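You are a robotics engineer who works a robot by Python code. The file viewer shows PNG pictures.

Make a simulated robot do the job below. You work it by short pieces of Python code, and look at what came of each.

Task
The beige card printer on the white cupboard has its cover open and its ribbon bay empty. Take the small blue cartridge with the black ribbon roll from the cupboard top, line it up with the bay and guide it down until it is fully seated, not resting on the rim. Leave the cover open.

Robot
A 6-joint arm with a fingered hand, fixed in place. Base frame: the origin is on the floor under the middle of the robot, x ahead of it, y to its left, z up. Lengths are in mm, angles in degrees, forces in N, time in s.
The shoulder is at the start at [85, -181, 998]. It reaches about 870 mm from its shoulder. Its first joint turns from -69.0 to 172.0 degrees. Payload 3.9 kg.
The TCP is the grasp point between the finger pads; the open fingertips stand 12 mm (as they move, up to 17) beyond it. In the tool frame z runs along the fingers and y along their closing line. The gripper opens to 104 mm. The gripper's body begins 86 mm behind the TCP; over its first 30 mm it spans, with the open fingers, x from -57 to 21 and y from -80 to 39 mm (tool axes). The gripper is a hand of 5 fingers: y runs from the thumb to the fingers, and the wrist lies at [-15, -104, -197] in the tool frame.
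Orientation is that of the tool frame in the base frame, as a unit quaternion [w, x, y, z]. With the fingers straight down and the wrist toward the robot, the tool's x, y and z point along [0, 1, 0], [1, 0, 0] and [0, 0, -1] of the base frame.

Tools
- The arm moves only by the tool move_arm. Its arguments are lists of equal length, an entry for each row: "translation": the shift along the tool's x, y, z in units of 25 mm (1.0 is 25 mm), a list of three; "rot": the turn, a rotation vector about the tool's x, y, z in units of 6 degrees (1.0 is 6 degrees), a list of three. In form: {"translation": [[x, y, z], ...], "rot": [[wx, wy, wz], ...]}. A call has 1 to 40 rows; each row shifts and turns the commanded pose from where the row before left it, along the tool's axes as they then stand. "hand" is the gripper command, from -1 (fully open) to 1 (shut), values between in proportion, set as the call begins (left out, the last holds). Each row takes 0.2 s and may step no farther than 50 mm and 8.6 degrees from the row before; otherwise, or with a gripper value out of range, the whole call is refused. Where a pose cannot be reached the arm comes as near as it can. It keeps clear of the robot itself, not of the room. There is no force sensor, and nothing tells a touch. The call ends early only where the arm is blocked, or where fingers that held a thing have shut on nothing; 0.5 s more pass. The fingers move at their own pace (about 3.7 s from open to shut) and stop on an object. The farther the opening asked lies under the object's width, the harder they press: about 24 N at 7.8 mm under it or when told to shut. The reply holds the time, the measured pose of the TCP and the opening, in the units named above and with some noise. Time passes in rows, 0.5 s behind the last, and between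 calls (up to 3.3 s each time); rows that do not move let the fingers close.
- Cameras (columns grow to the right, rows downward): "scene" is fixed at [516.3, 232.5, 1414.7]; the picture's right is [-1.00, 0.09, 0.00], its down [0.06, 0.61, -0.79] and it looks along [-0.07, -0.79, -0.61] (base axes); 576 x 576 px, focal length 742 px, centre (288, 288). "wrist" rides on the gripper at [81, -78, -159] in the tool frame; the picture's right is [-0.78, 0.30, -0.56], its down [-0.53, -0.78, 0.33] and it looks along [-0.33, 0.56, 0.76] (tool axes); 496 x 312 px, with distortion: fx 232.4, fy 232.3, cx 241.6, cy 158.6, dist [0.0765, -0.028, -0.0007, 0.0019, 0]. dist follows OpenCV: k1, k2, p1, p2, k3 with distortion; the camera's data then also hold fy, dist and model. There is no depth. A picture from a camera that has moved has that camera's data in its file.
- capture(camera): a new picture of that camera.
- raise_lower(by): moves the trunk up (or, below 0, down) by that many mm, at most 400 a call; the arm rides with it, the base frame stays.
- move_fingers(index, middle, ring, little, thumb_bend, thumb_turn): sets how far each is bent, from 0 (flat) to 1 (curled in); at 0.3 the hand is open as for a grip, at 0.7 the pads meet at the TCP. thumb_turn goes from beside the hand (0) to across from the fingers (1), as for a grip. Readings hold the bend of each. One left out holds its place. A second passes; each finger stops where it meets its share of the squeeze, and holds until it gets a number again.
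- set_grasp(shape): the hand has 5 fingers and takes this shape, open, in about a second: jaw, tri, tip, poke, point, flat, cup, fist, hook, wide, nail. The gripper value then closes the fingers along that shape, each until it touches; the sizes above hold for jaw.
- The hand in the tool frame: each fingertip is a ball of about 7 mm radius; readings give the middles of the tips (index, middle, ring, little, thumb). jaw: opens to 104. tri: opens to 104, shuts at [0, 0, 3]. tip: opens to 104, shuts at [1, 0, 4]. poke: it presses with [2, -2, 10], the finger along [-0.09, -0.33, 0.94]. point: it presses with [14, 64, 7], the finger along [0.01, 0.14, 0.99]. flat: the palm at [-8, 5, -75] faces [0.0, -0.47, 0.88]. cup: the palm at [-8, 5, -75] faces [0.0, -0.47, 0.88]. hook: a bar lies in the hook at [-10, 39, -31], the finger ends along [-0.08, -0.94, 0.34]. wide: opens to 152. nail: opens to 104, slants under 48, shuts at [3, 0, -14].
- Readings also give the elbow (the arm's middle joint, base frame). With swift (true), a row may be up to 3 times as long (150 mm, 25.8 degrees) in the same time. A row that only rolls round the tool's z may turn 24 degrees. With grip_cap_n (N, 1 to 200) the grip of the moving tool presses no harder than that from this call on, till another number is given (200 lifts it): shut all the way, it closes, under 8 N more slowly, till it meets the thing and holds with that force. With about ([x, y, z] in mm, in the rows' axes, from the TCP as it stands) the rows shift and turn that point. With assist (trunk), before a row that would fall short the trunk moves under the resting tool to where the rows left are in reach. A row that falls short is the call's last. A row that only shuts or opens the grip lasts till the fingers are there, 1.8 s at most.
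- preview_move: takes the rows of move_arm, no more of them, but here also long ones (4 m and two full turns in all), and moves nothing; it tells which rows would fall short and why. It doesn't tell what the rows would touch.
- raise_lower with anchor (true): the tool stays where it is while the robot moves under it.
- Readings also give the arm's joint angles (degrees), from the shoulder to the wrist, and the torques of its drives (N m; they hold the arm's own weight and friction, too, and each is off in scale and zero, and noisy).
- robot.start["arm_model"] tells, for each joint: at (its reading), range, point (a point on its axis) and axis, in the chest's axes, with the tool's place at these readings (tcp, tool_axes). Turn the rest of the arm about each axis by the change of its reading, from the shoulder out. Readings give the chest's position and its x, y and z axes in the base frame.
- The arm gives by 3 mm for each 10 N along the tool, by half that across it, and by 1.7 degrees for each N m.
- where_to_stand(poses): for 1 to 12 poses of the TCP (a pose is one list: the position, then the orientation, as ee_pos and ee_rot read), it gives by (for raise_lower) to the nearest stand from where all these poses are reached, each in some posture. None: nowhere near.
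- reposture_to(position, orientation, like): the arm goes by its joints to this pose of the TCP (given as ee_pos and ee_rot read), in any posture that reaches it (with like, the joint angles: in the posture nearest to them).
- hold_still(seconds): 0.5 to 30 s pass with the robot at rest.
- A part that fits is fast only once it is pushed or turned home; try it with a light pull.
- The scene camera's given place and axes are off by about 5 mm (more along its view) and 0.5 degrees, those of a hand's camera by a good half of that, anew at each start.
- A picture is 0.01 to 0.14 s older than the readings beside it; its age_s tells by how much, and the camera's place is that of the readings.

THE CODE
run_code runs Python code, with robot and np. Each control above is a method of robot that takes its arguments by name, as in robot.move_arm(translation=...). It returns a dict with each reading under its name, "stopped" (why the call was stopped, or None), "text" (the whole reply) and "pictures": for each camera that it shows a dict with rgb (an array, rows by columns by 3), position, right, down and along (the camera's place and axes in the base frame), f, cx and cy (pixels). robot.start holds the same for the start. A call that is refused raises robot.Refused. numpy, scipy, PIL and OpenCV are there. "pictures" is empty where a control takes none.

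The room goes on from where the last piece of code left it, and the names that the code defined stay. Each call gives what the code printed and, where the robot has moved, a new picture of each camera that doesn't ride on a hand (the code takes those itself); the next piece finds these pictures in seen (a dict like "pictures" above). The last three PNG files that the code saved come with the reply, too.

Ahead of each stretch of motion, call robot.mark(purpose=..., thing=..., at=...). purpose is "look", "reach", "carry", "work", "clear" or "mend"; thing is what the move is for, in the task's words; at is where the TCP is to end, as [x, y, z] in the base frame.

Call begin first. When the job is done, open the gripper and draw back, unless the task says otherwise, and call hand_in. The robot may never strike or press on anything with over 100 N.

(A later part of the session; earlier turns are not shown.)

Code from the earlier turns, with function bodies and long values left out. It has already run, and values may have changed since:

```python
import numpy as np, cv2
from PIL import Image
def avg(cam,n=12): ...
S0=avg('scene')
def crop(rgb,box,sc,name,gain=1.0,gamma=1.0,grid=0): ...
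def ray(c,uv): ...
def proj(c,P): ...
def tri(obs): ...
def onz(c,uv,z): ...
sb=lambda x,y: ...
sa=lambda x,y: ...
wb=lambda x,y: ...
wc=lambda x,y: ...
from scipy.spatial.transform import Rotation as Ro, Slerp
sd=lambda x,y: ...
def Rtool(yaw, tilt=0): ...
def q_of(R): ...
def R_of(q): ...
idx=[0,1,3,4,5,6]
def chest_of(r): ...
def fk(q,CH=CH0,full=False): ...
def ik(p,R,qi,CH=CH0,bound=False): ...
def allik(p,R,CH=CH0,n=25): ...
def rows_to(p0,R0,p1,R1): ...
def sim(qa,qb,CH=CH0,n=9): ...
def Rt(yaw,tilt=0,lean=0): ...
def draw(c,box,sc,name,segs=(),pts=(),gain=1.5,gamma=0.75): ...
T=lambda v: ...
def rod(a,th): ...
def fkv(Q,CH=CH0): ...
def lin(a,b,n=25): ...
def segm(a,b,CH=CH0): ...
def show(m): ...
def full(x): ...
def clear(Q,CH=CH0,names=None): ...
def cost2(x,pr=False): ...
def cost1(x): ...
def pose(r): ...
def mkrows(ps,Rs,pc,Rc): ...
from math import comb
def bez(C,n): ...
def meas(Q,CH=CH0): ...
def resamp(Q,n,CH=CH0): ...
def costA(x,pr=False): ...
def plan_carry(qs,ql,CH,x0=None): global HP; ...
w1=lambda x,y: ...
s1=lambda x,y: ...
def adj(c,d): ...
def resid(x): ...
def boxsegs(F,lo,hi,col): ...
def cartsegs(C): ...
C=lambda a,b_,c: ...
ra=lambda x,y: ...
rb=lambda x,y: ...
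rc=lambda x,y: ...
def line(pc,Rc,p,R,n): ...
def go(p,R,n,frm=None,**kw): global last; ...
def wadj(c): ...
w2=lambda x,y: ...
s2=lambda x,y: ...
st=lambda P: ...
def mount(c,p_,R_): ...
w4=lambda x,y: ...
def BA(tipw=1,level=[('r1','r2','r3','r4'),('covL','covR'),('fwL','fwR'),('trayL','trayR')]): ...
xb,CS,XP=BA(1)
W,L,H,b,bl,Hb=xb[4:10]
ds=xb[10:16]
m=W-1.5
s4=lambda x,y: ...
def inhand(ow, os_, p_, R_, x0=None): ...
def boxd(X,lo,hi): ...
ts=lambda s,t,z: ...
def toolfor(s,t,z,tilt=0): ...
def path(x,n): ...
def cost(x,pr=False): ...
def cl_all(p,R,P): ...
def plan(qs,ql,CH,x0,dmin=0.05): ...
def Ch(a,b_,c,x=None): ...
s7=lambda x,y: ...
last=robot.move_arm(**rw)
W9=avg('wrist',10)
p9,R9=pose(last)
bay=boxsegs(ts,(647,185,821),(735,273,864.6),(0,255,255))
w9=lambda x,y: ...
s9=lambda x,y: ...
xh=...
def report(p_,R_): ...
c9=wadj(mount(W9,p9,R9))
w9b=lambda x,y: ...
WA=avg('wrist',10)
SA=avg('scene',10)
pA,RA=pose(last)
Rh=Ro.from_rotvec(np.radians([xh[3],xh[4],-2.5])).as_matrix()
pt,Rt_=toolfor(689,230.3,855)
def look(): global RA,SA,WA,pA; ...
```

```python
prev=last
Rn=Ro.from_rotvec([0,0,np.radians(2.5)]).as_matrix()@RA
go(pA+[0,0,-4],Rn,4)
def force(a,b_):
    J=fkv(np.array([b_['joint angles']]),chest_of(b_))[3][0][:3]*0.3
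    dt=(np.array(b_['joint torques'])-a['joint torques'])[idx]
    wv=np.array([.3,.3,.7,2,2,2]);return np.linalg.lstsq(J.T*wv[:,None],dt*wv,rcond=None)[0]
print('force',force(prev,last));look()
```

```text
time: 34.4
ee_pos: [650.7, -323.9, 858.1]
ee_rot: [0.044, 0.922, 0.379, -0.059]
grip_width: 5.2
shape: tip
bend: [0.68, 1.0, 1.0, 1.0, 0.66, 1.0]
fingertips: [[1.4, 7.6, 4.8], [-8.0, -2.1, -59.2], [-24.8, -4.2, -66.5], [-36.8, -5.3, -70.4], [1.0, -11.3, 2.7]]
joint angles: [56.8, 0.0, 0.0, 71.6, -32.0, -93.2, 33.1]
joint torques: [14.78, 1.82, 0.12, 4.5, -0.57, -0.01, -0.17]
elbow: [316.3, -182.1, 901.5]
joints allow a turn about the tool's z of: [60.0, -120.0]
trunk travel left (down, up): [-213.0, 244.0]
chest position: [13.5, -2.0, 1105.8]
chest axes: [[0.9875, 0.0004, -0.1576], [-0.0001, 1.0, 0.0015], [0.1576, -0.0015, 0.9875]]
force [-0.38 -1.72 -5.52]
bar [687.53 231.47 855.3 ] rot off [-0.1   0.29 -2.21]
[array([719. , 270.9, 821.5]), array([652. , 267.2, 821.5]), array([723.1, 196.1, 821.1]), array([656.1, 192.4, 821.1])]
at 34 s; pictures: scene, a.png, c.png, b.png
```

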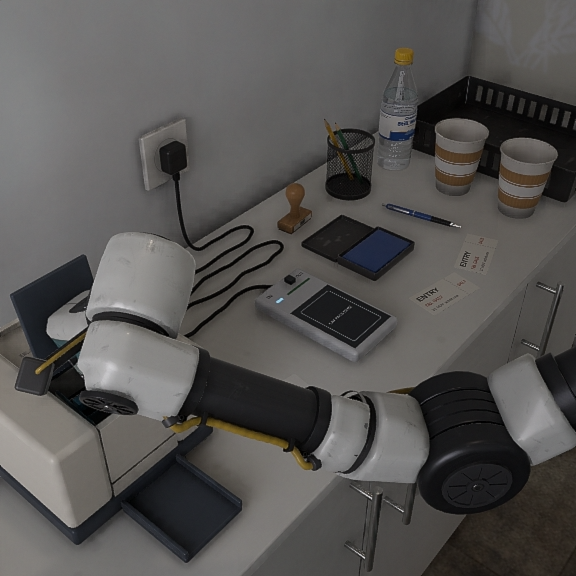

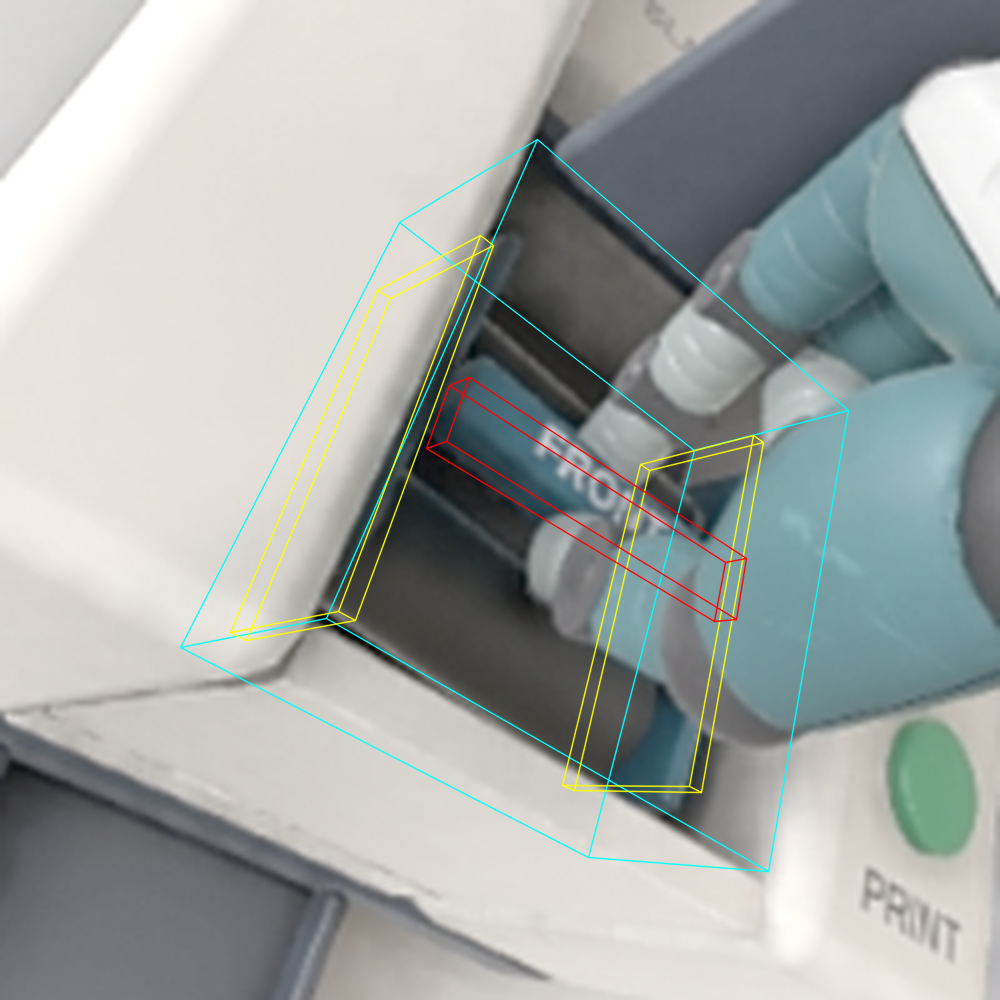

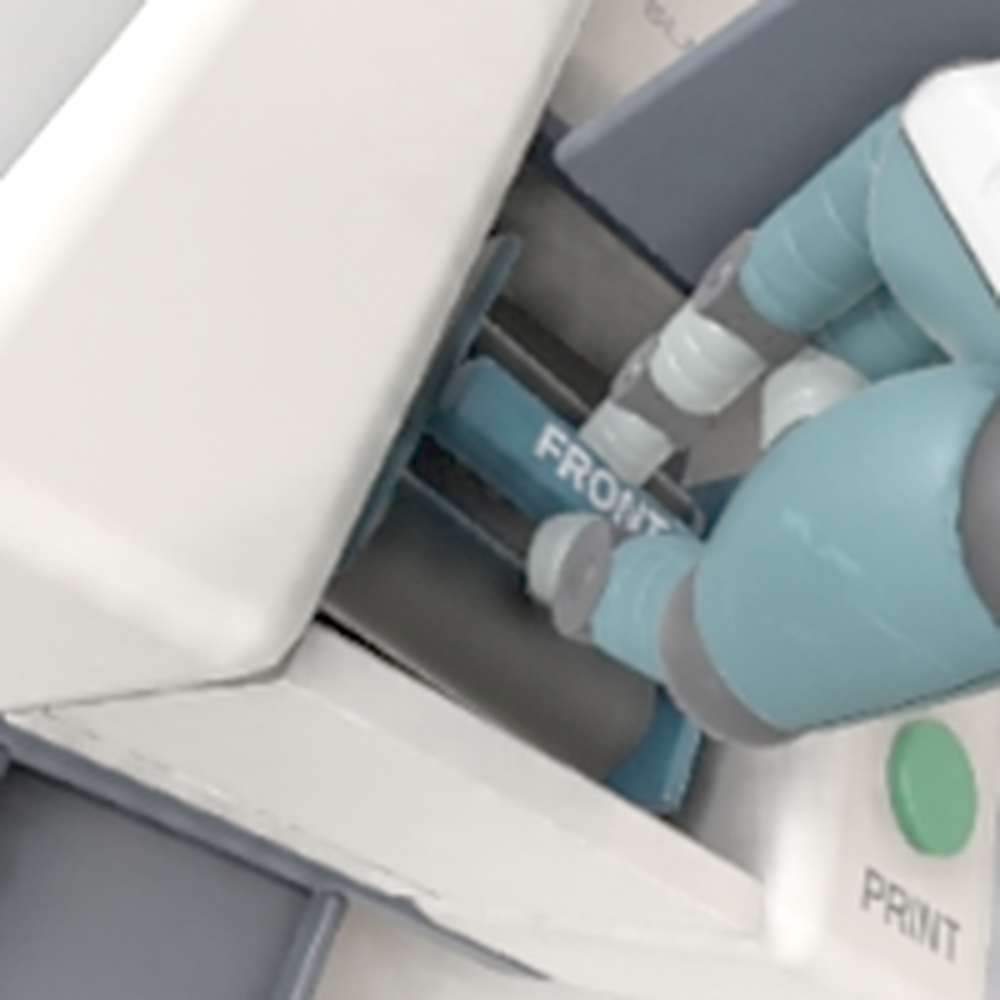

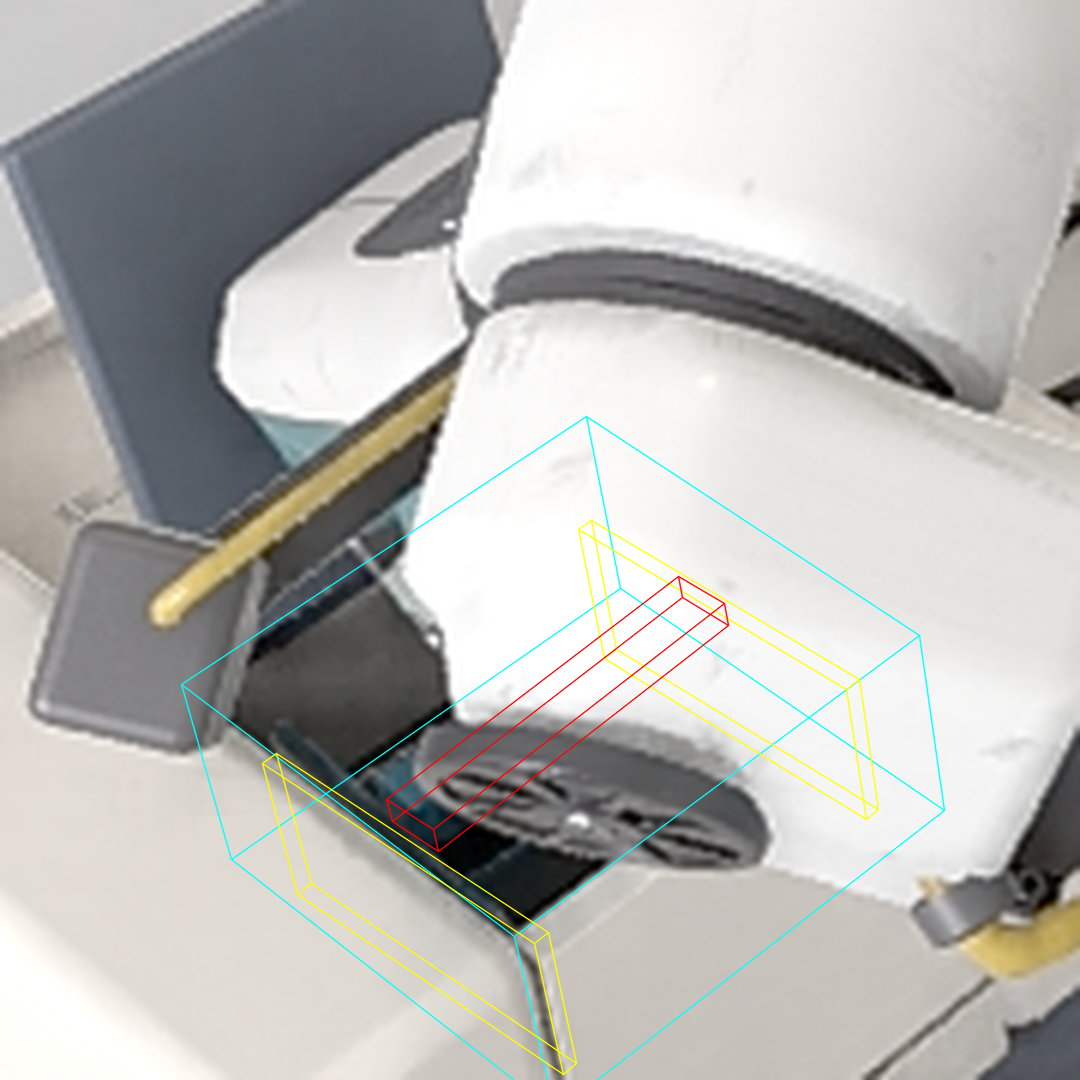

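```python
o,d=ray(CS['S'],sd(637,292));o,d=st(o),st(d);print('drive disc',o+d*(187-o[1])/d[1])
pend=ts(590,150,985)
robot.mark(purpose='clear',thing='blue ribbon cartridge',at=pend.round(1).tolist())
up=(RA.T@[0,0,0.5]/25).tolist()
last=robot.move_arm(translation=[up,up,[0,0,0],[0,0,0],[0,0,0]],rot=[[0,0,0]]*5,hand=0.5);print(last['text'])
pc,Rc=pose(last)
assert last['grip_width']>18
n=16;s=np.arange(1,n+1)/n;s=0.4*s+0.6*(3*s**2-2*s**3)
Cp=[pc,pc+ts(-6,0,90),pc+ts(-20,-10,125),pend]
Ps=[sum(comb(3,i)*a**i*(1-a)**(3-i)*Cp[i] for i in range(4)) for a in s]
rw=mkrows(Ps,[Rc]*n,pc,Rc);t=robot.preview_move(**rw)['text'];print(t);assert t.startswith('every')
last=robot.move_arm(**rw);print(last['text'])
WB=avg('wrist',10);SB=avg('scene',10);pB,RB=pose(last)
crop(WB['rgb'],(0,0,496,312),2,'a.png',1.3,0.7)
crop(SB['rgb'],(10,270,190,450),6,'b.png',1.6,0.6)
```

```text
drive disc [707.43 187.   838.82]
time: 36.6
ee_pos: [648.1, -320.4, 856.4]
ee_rot: [0.048, 0.921, 0.381, -0.057]
grip_width: 27.6
shape: tip
bend: [0.62, 0.93, 0.95, 0.96, 0.59, 1.0]
fingertips: [[-0.6, 16.8, 2.7], [-7.9, -3.8, -46.8], [-25.3, -6.8, -55.4], [-36.6, -8.3, -61.6], [0.7, -21.0, 2.8]]
joint angles: [56.3, -0.2, 0.0, 72.1, -32.3, -93.0, 32.9]
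joint torques: [16.9, 4.15, -0.33, 4.54, -1.15, 1.8, 0.06]
elbow: [315.3, -179.4, 896.5]
joints allow a turn about the tool's z of: [60.0, -120.0]
trunk travel left (down, up): [-213.0, 244.0]
chest position: [11.8, -0.9, 1107.8]
chest axes: [[0.9878, 0.0001, -0.1558], [-0.0001, 1.0, 0.0002], [0.1558, -0.0001, 0.9878]]
would fall short: row 14, 15, 16 (row 14: joint 5 at its end (1 is at the shoulder); short by 15.0 mm and 0.0 degrees; the last pose is in reach with the trunk moved by 50.0 mm; with assist the robot looks for a place from which the rows are in reach)
fingertips at the last pose, as now bent (base frame): [[540.0, -329.0, 981.0], [521.0, -314.0, 1031.0], [509.0, -322.0, 1042.0], [500.0, -328.0, 1050.0], [513.0, -303.0, 980.0]]
Traceback (most recent call last):
  File "code41", line 12, in <module>
    rw=mkrows(Ps,[Rc]*n,pc,Rc);t=robot.preview_move(**rw)['text'];print(t);assert t.startswith('every')
                                                                                  ~~~~~~~~~~~~^^^^^^^^^
AssertionError
at 37 s; pictures: scene
```

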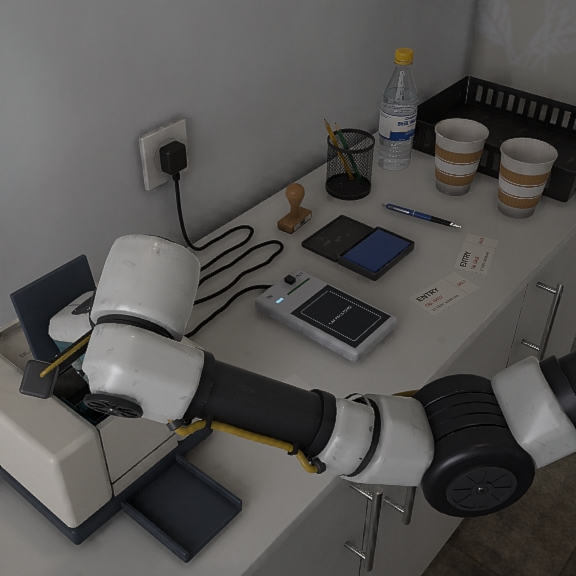

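```python
print(force(prev,last));look()
print(robot.preview_move(translation=[[0,0,0]],rot=[[0,0,0]])['text'],[ (pA+RA@t).round(1) for t in np.array(last['fingertips'])])
```

```text
[ 7.99 -8.34 -5.67]
bar [683.23 232.09 853.58] rot off [-0.59  0.31 -2.5 ]
[array([714.7, 271.7, 820.1]), array([647.8, 267.6, 819.5]), array([719.3, 196.9, 819.7]), array([652.3, 192.9, 819.1])]
every row is in reach
fingertips at the last pose, as now bent (base frame): [[663.0, -338.0, 852.0], [645.0, -322.0, 902.0], [632.0, -330.0, 913.0], [624.0, -337.0, 921.0], [636.0, -311.0, 851.0]] [array([ 659.4, -333. ,  854.6]), array([ 643.1, -317.1,  903.6]), array([ 629.3, -325.9,  914.5]), array([ 620.7, -331.9,  922.1]), array([ 633.5, -305.5,  852.6])]
at 37 s; pictures: scene, a.png, c.png, b.png
```

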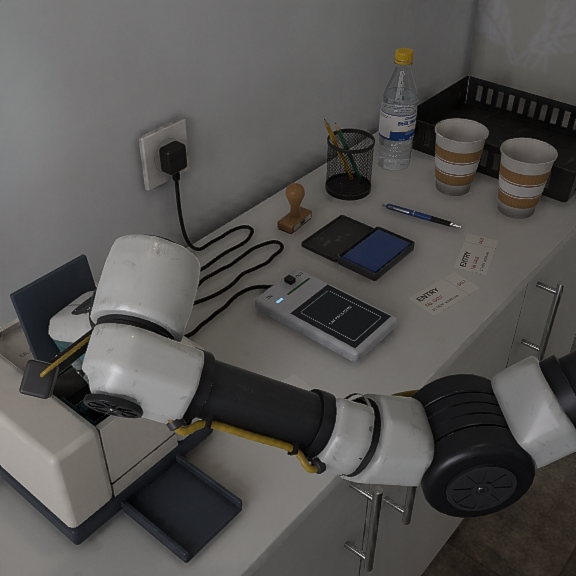

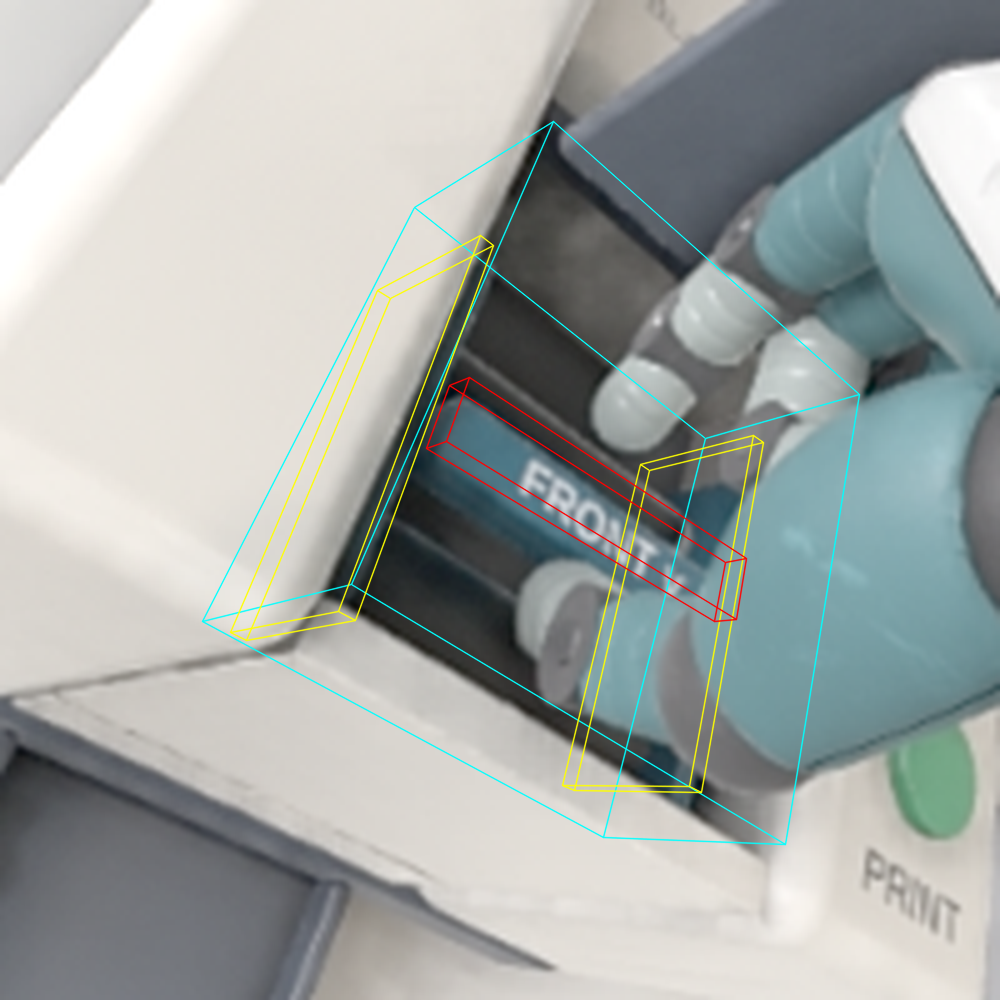

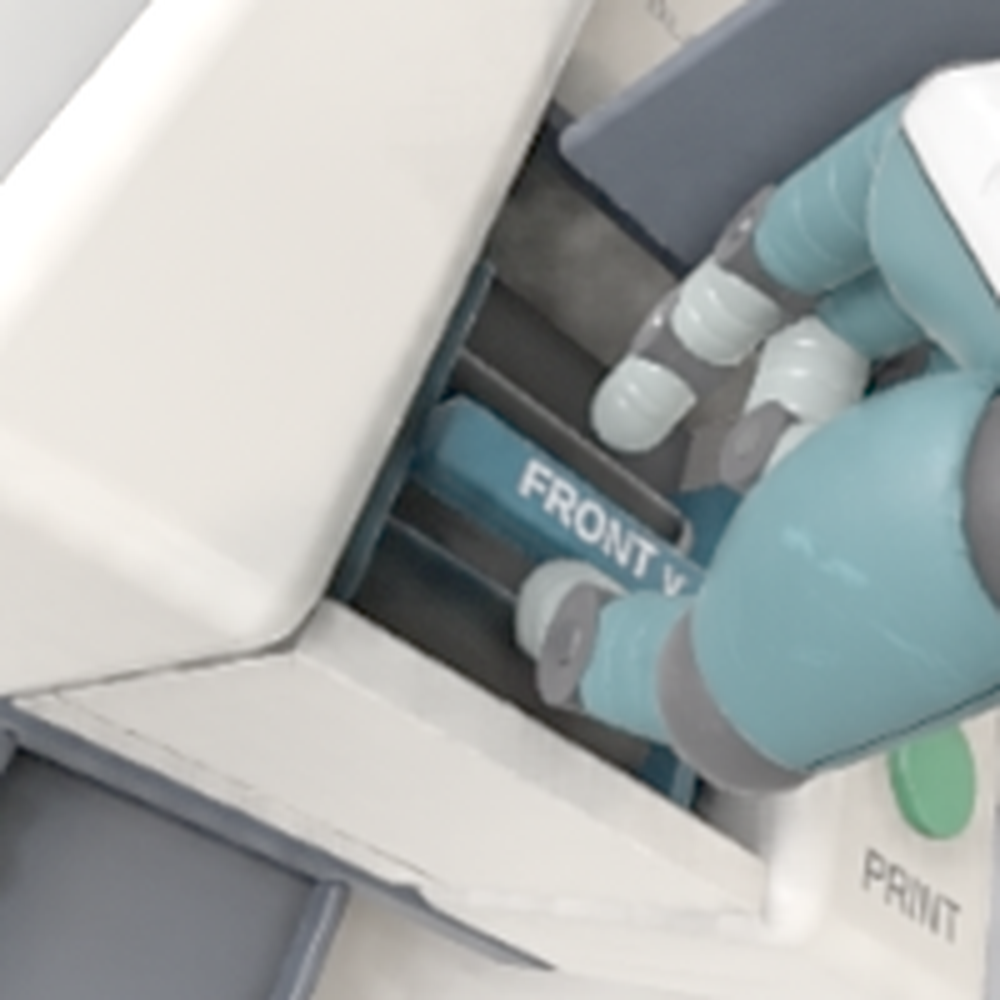

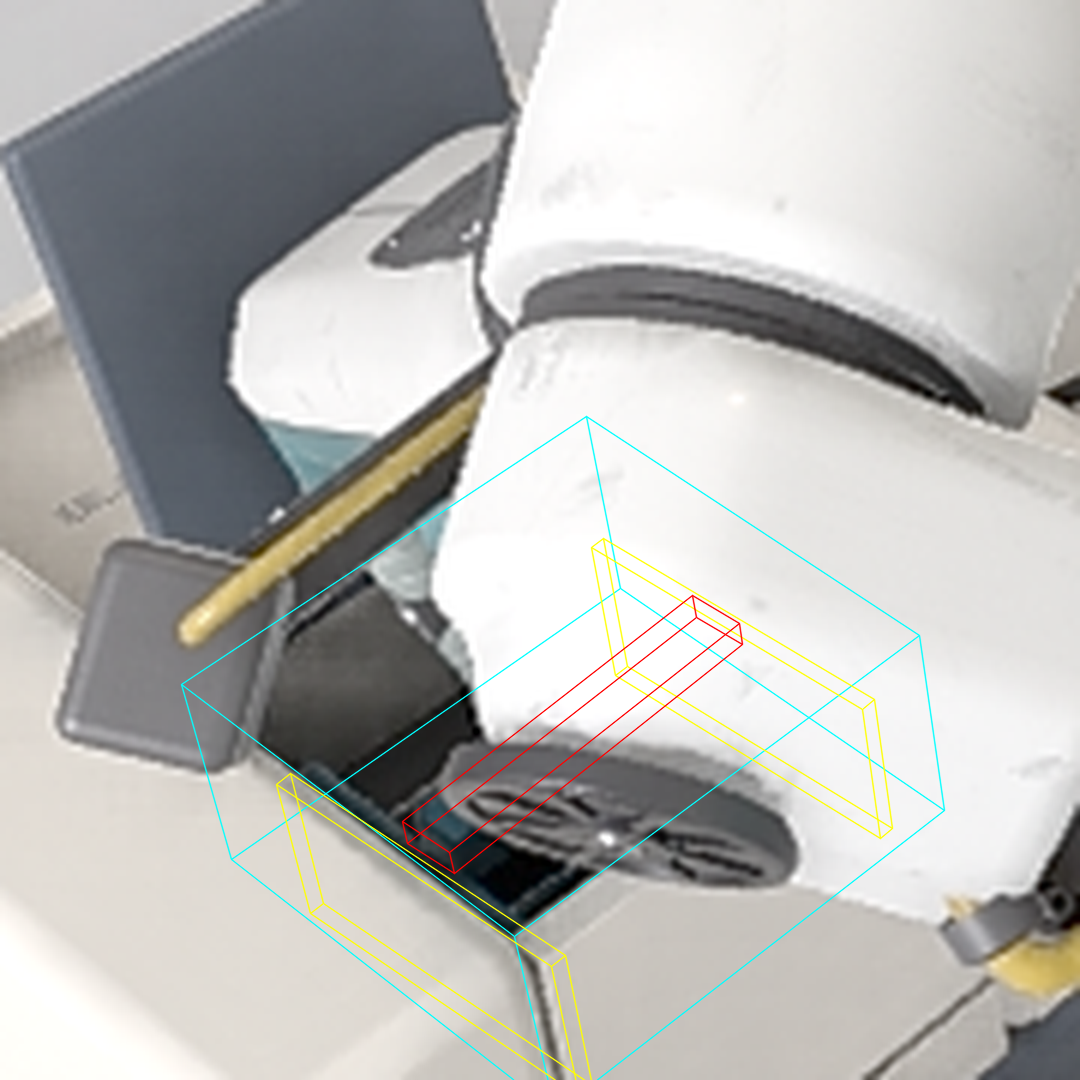

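```python
cA=wadj(mount(WA,pA,RA))
ref=[(w9(324,597),onz(c9,w9b(332,728),864.6)),(w9(294,650),onz(c9,w9b(305,757),864.6)),(w9(933,772),XP['btn'])]
for u,P in ref: print(st(onz(cA,u,P[2])),st(P))
for k,u,z in (('rearL',(490,263),853.7),('frontL',(345,590),853.7),('barRL',(462,393),859),('barFL',(434,446),859),('plateR',(688,795),853.7),('barR_edge',(690,562),859)): print(k,st(onz(cA,w9(*u),z)))
print('scene rearL now',st(onz(CS['S'],s9(320,768),853.7)),'before',st(onz(CS['S'],s9(280,724),853.7)))
print(st(pA))
```

```text
[643.87 275.76 864.6 ] [647.02 273.59 864.6 ]
[636.58 276.48 864.6 ] [639.52 275.24 864.6 ]
[667.67 161.78 874.07] [671.99 156.61 874.07]
rearL [710.39 268.18 853.7 ]
frontL [649.96 268.42 853.7 ]
barRL [683.14 266.23 859.  ]
barFL [672.98 267.11 859.  ]
plateR [649.77 197.34 853.7 ]
barR_edge [682.38 213.44 859.  ]
scene rearL now [710.99 264.87 853.7 ] before [724.68 262.86 853.7 ]
[684.83 231.72 856.4 ]
at 37 s; pictures: none, as the robot has not moved
```

```python
robot.mark(purpose='mend',thing='blue ribbon cartridge',at=ts(682,230,859).round(1).tolist())
d=(RA.T@ts(-8.4,0,4.3)/25/2).tolist()
last=robot.move_arm(translation=[d,d],rot=[[0,0,0]]*2);print(last['text']);print(st(last['ee_pos']),force(prev,last))
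last=robot.move_fingers(thumb_bend=0.715);print(last['text']);print(st(last['ee_pos']),force(prev,last))
look();print([st(pA+RA@t) for t in np.array(last['fingertips'])[[0,4]]])
```

```text
time: 37.5
ee_pos: [645.5, -319.4, 860.4]
ee_rot: [0.046, 0.921, 0.382, -0.059]
grip_width: 28.9
shape: tip
bend: [0.54, 0.93, 0.95, 0.96, 0.61, 1.0]
fingertips: [[-1.4, 27.3, 5.2], [-7.9, -3.8, -46.8], [-25.3, -6.8, -55.4], [-36.6, -8.3, -61.6], [0.4, -25.4, 4.1]]
joint angles: [55.9, -0.7, 0.0, 73.9, -32.7, -94.4, 32.2]
joint torques: [17.42, 0.96, -0.09, 5.25, -0.82, 0.05, -0.05]
elbow: [315.7, -178.0, 895.8]
joints allow a turn about the tool's z of: [60.0, -120.0]
trunk travel left (down, up): [-213.0, 244.0]
chest position: [14.6, -1.6, 1107.5]
chest axes: [[0.9874, 0.0001, -0.1584], [0.0002, 1.0, 0.0019], [0.1584, -0.0019, 0.9874]]
[682.29 230.59 860.4 ] [-1.18 -0.18 -2.19]
time: 38.5
ee_pos: [643.7, -318.4, 858.9]
ee_rot: [0.045, 0.922, 0.38, -0.06]
grip_width: 14.0
shape: fingers
bend: [0.62, 0.95, 0.96, 0.98, 0.69, 1.0]
fingertips: [[0.5, 18.7, 3.4], [-9.1, -3.4, -50.7], [-25.2, -7.2, -57.7], [-36.2, -6.9, -64.9], [-0.5, -11.3, 3.7]]
joint angles: [56.0, -0.7, 0.0, 73.8, -32.6, -94.7, 32.3]
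joint torques: [17.9, 0.28, -0.11, 5.2, -0.86, 0.36, -0.03]
elbow: [315.7, -178.0, 895.8]
trunk travel left (down, up): [-213.0, 244.0]
chest position: [13.7, -1.9, 1106.0]
chest axes: [[0.9874, 0.0003, -0.1581], [0.0, 1.0, 0.002], [0.1581, -0.002, 0.9874]]
[680.31 230.02 858.9 ] [ 0.12 -0.47 -1.96]
bar [678.69 230.39 856.09] rot off [-0.15  0.14 -2.32]
[array([710.1, 269.8, 822.2]), array([643.1, 265.9, 822.1]), array([714.3, 195. , 822.1]), array([647.4, 191.2, 822. ])]
[array([699.12, 230.01, 856.16]), array([669.15, 229.  , 854.89])]
at 39 s; pictures: scene, a.png, c.png, b.png
```

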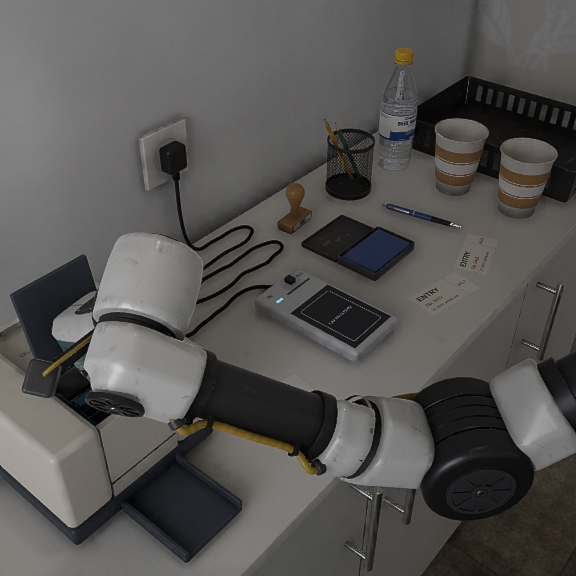

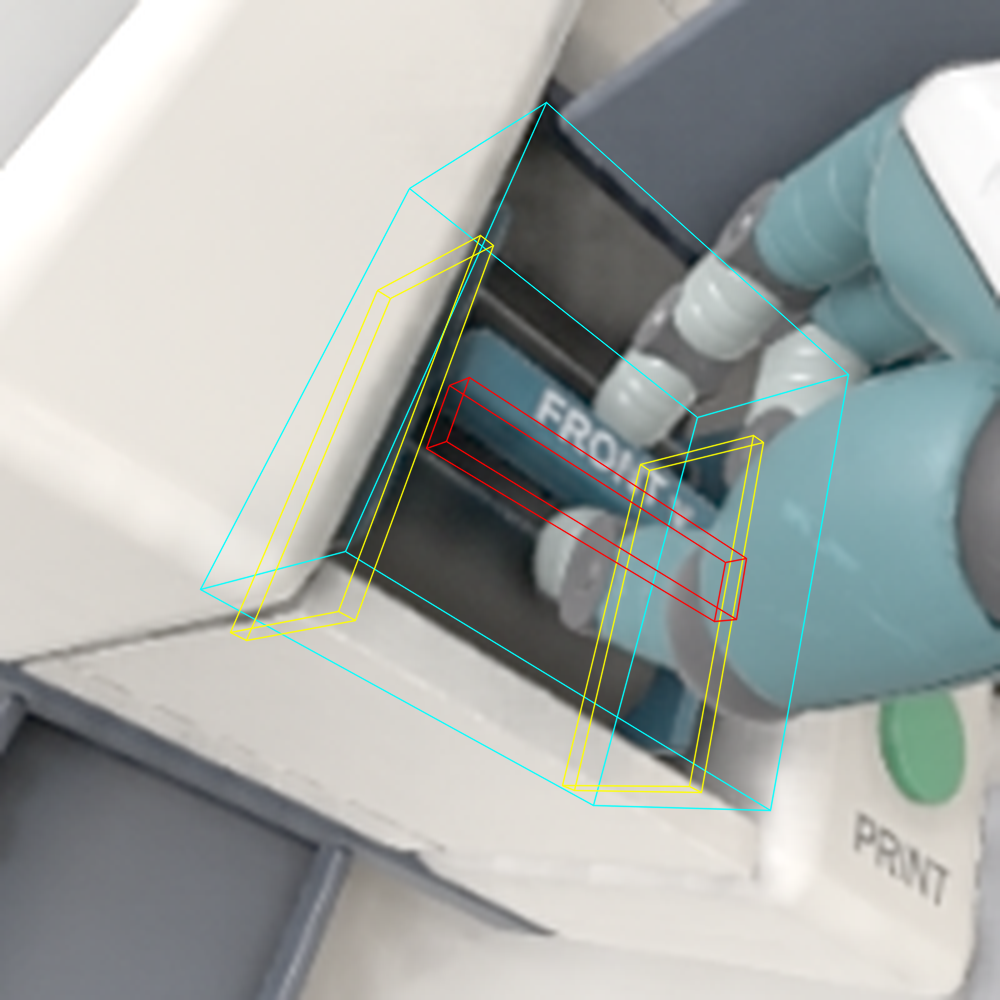

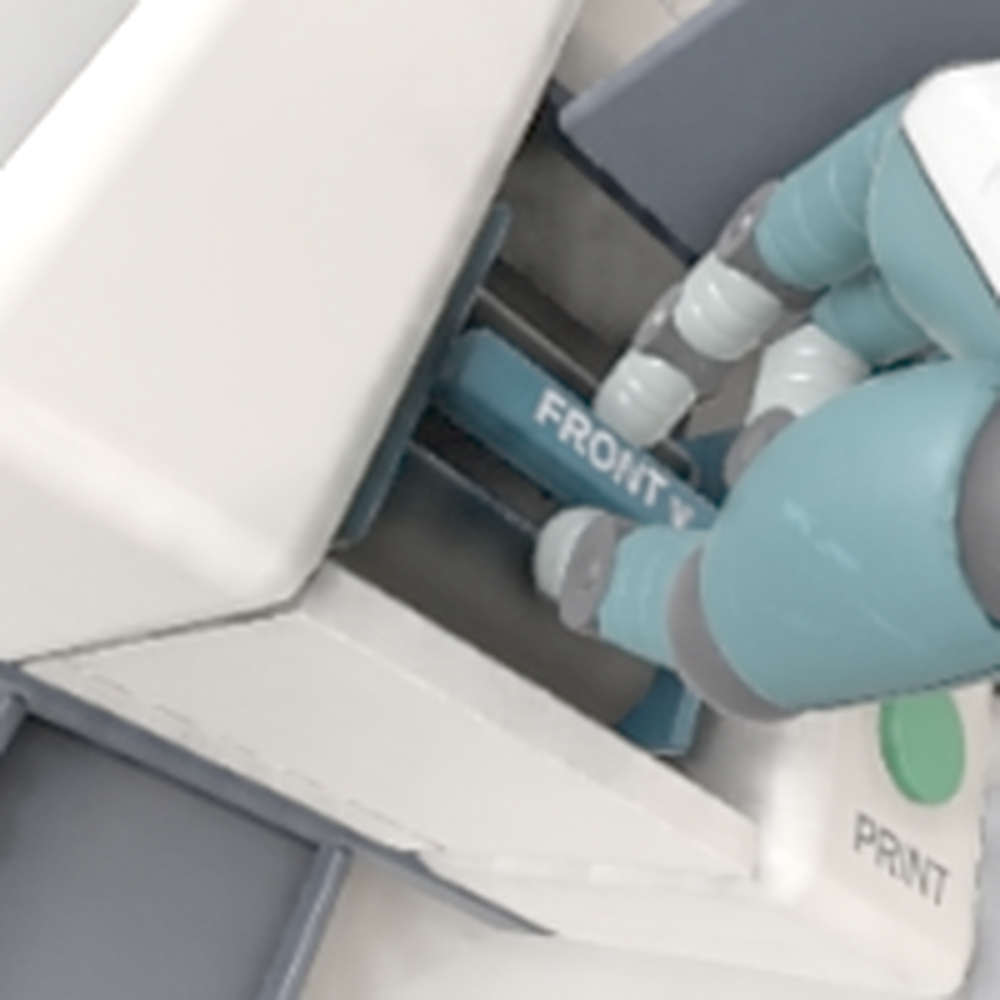

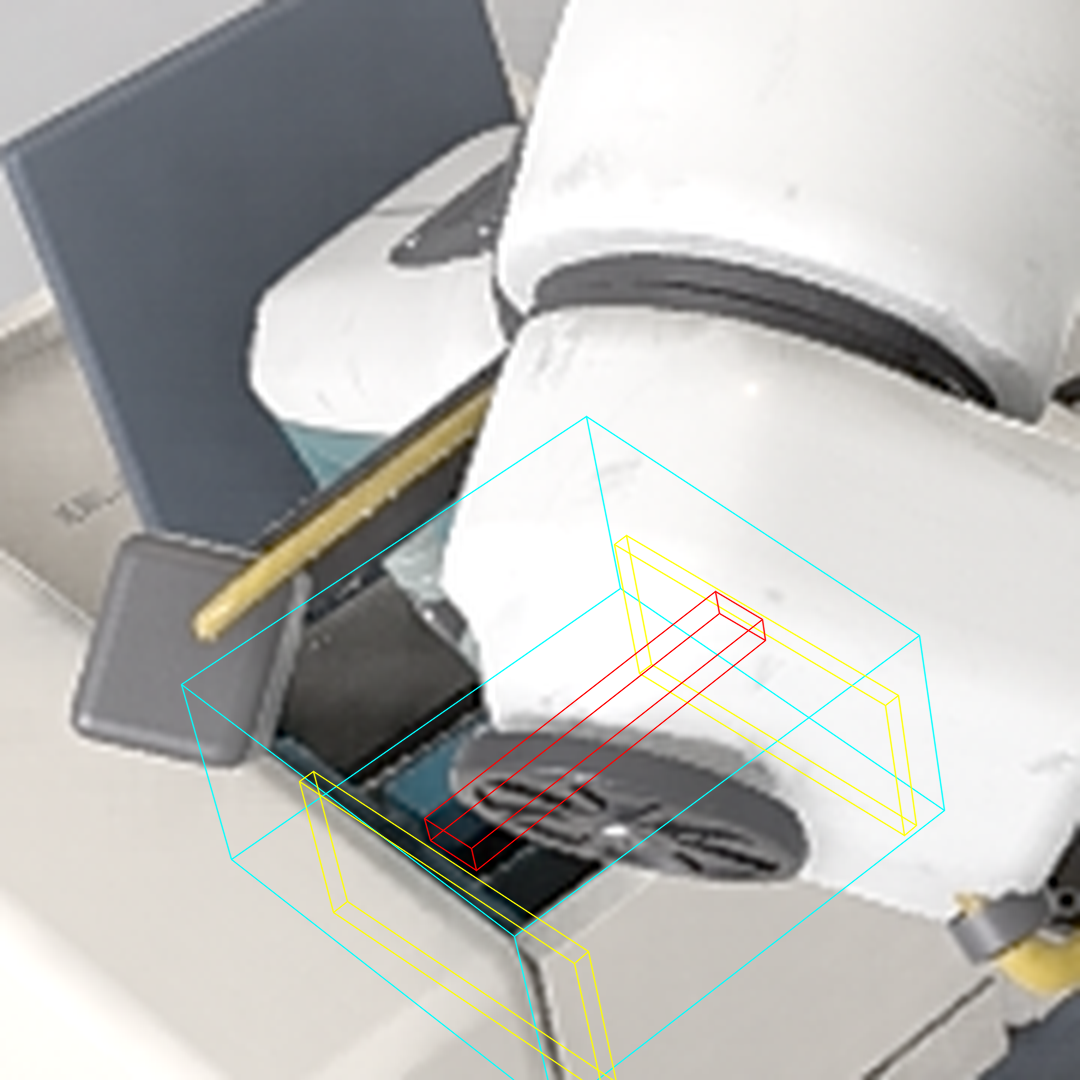

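```python
print('scene rearL now',st(onz(CS['S'],s9(283,740),853.7)))
pend=ts(590,140,985)
robot.mark(purpose='clear',thing='blue ribbon cartridge',at=pend.round(1).tolist())
Ps=[pA+ts(*v_) for v_ in [(0.3,0,3),(0.5,0,9),(0,0,18),(-2,0,30),(-5,0,42),(-8,0,52)]]
last=robot.move_arm(**mkrows(Ps,[RA]*6,pA,RA));print(last['text'])
def final(cs_,ct,cy_=-45,cz=821):
    global WA,SA,pA,RA
    WA=avg('wrist',10);SA=avg('scene',10);pA,RA=pose(last)
    F=lambda a,b_,c:ts(cs_,ct,cz)+Rtool(cy_)@[a,b_,-c]
    draw(wadj(mount(WA,pA,RA)),(100,60,340,300),4,'a.png',bay+cartsegs(F)[:36],[],1.4,0.55)
    crop(SA['rgb'],(10,270,190,450),6,'c.png',1.6,0.6)
    draw(adj(SA,ds),(10,270,190,450),6,'b.png',bay+cartsegs(F)[:36],[],1.6,0.6)
final(689,230)
```

```text
scene rearL now [721.19 264.85 853.7 ]
time: 40.2
ee_pos: [639.7, -312.6, 911.2]
ee_rot: [0.045, 0.922, 0.379, -0.061]
grip_width: 12.6
shape: fingers
bend: [0.64, 0.95, 0.96, 0.98, 0.69, 1.0]
fingertips: [[0.8, 17.5, 3.0], [-9.1, -3.4, -50.7], [-25.2, -7.2, -57.7], [-36.2, -6.9, -64.9], [1.0, -10.4, 4.3]]
joint angles: [60.6, -1.5, 0.0, 75.8, -33.9, -100.3, 28.9]
joint torques: [19.61, 1.22, -0.12, 5.35, -0.94, 0.43, -0.06]
elbow: [329.9, -174.3, 920.6]
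joints allow a turn about the tool's z of: [70.0, -120.0]
trunk travel left (down, up): [-213.0, 244.0]
chest position: [14.2, -1.9, 1106.0]
chest axes: [[0.9874, 0.0003, -0.1585], [0.0, 1.0, 0.002], [0.1585, -0.002, 0.9874]]
at 40 s; pictures: scene, a.png, c.png, b.png
```

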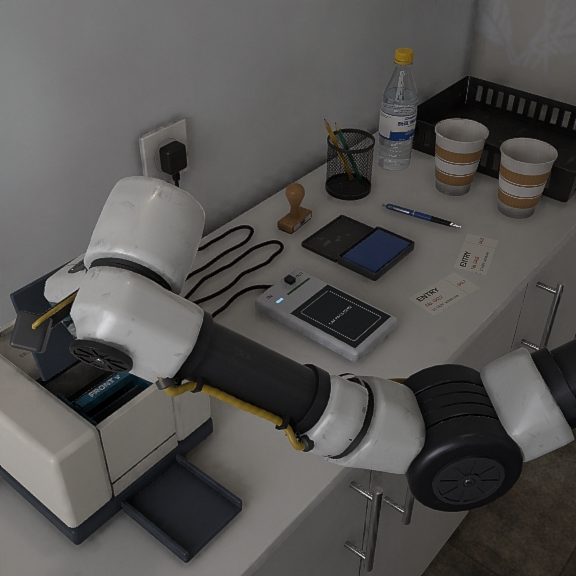

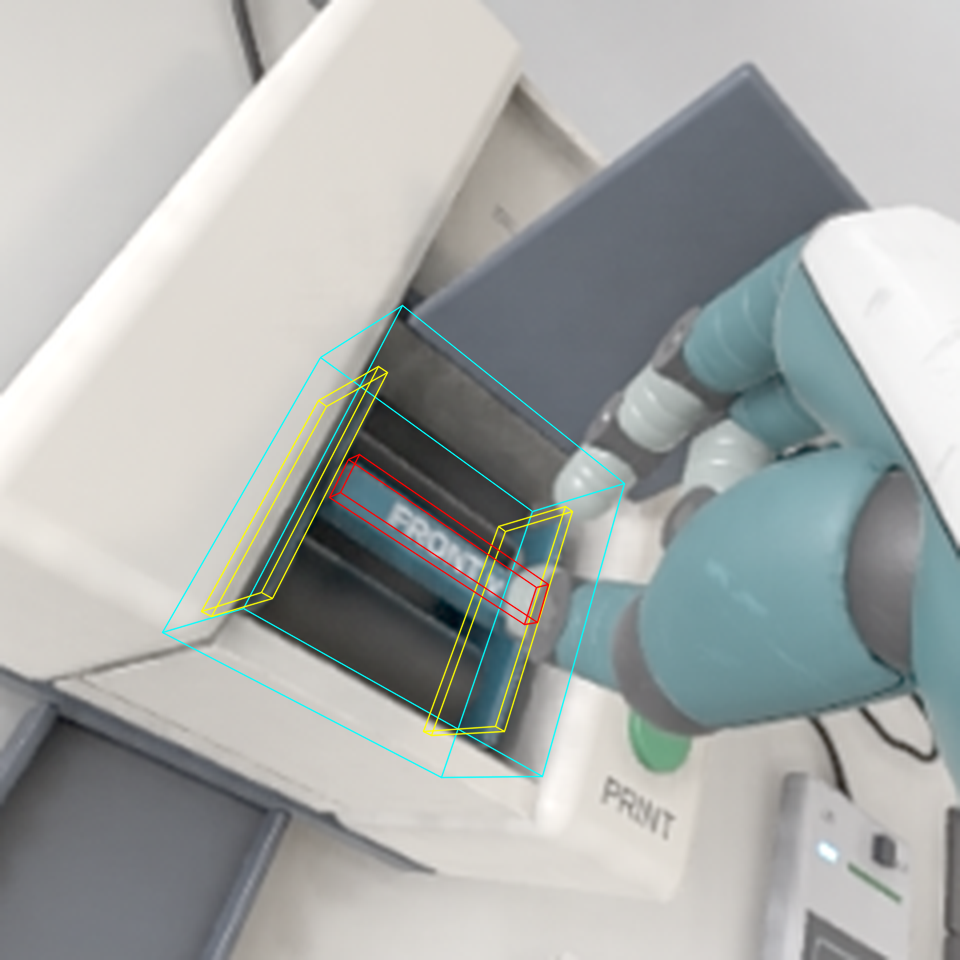

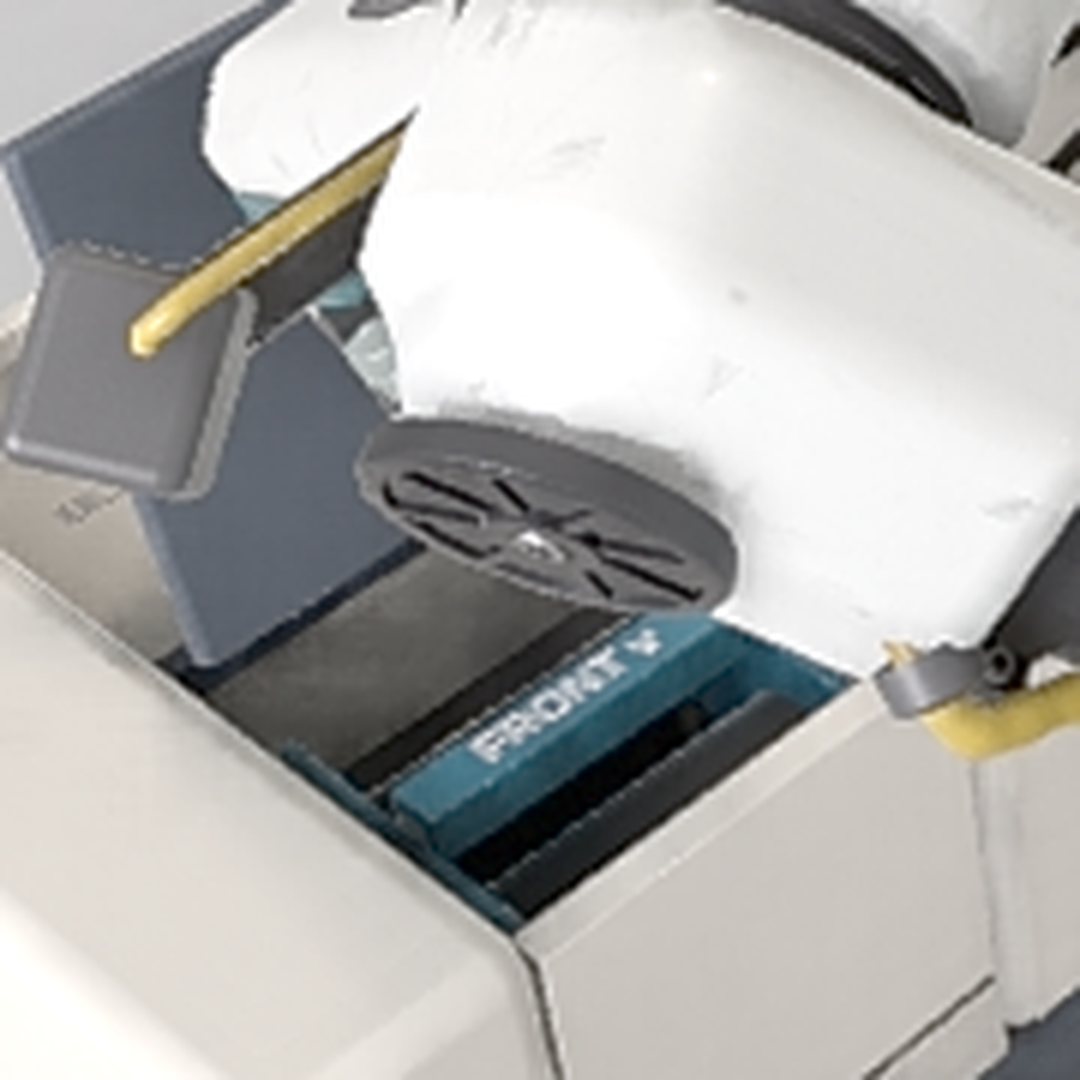

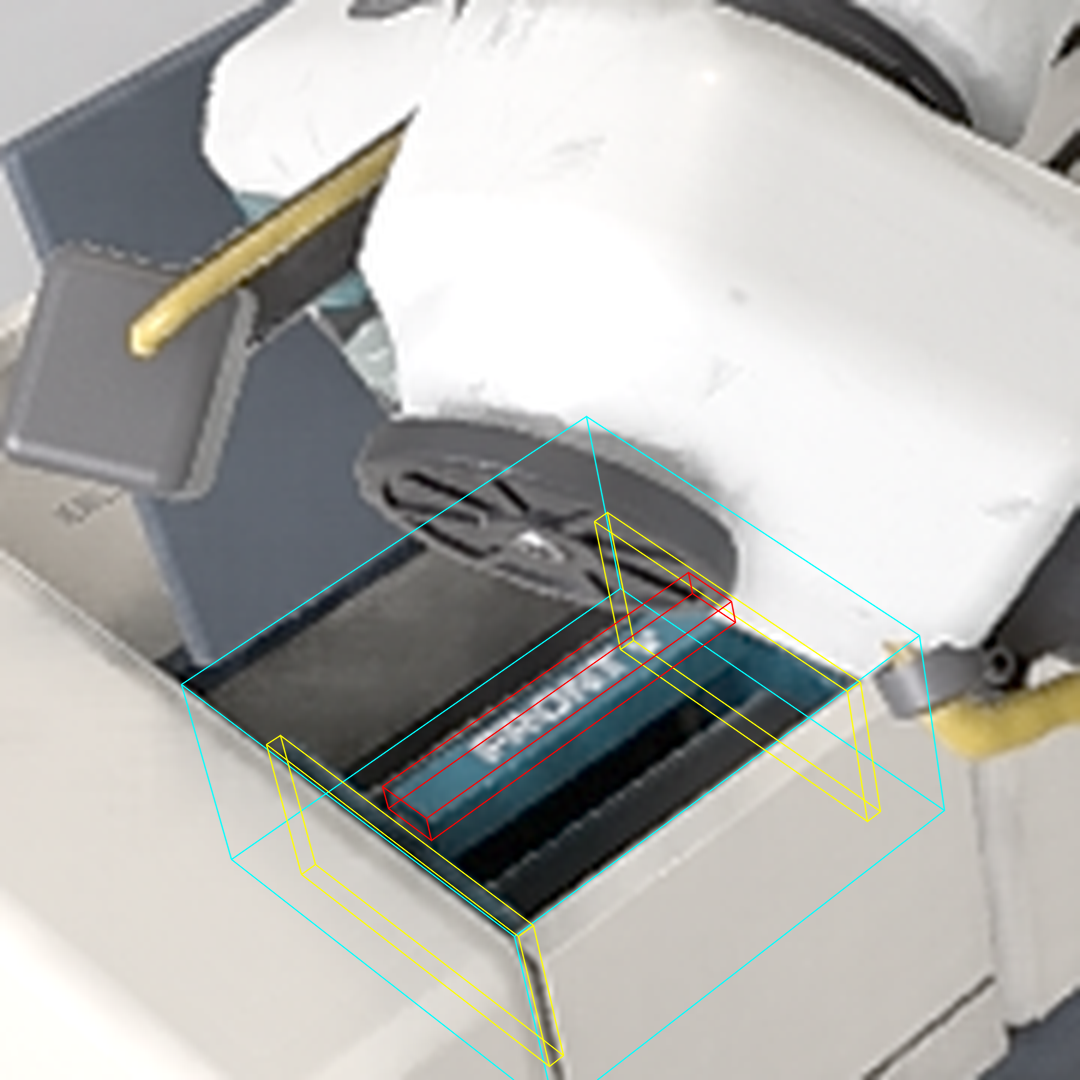

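```python
pend=ts(585,130,985)
robot.mark(purpose='clear',thing='blue ribbon cartridge',at=pend.round(1).tolist())
go(pend,RA@Ro.from_rotvec([np.radians(-14),0,0]).as_matrix(),12,hand=-1)
final(687,230,-45,820)
crop(WA['rgb'],(0,0,496,312),2,'a.png',1.3,0.7)
Image.fromarray(np.clip(np.abs(SA['rgb']-S0['rgb'])*4,0,255).astype(np.uint8)).save('b.png')
```

```text
time: 43.0
ee_pos: [504.4, -325.5, 985.9]
ee_rot: [0.155, 0.909, 0.386, -0.014]
grip_width: 95.0
shape: tip
bend: [0.31, 0.93, 0.95, 0.96, 0.35, 0.98]
fingertips: [[-0.7, 56.0, 3.1], [-8.5, -4.1, -46.6], [-25.0, -7.0, -54.3], [-35.4, -7.4, -60.5], [0.2, -58.7, 0.5]]
joint angles: [49.1, -5.0, 0.0, 115.7, -46.9, -108.3, 7.7]
joint torques: [14.89, 0.9, -0.11, 3.13, -0.46, 0.74, 0.0]
elbow: [287.4, -151.2, 868.6]
joints allow a turn about the tool's z of: [50.0, -20.0]
trunk travel left (down, up): [-213.0, 244.0]
chest position: [13.4, -1.8, 1106.0]
chest axes: [[0.9875, 0.0003, -0.1577], [0.0, 1.0, 0.0019], [0.1577, -0.0018, 0.9875]]
at 43 s; pictures: scene, c.png, a.png, b.png
```

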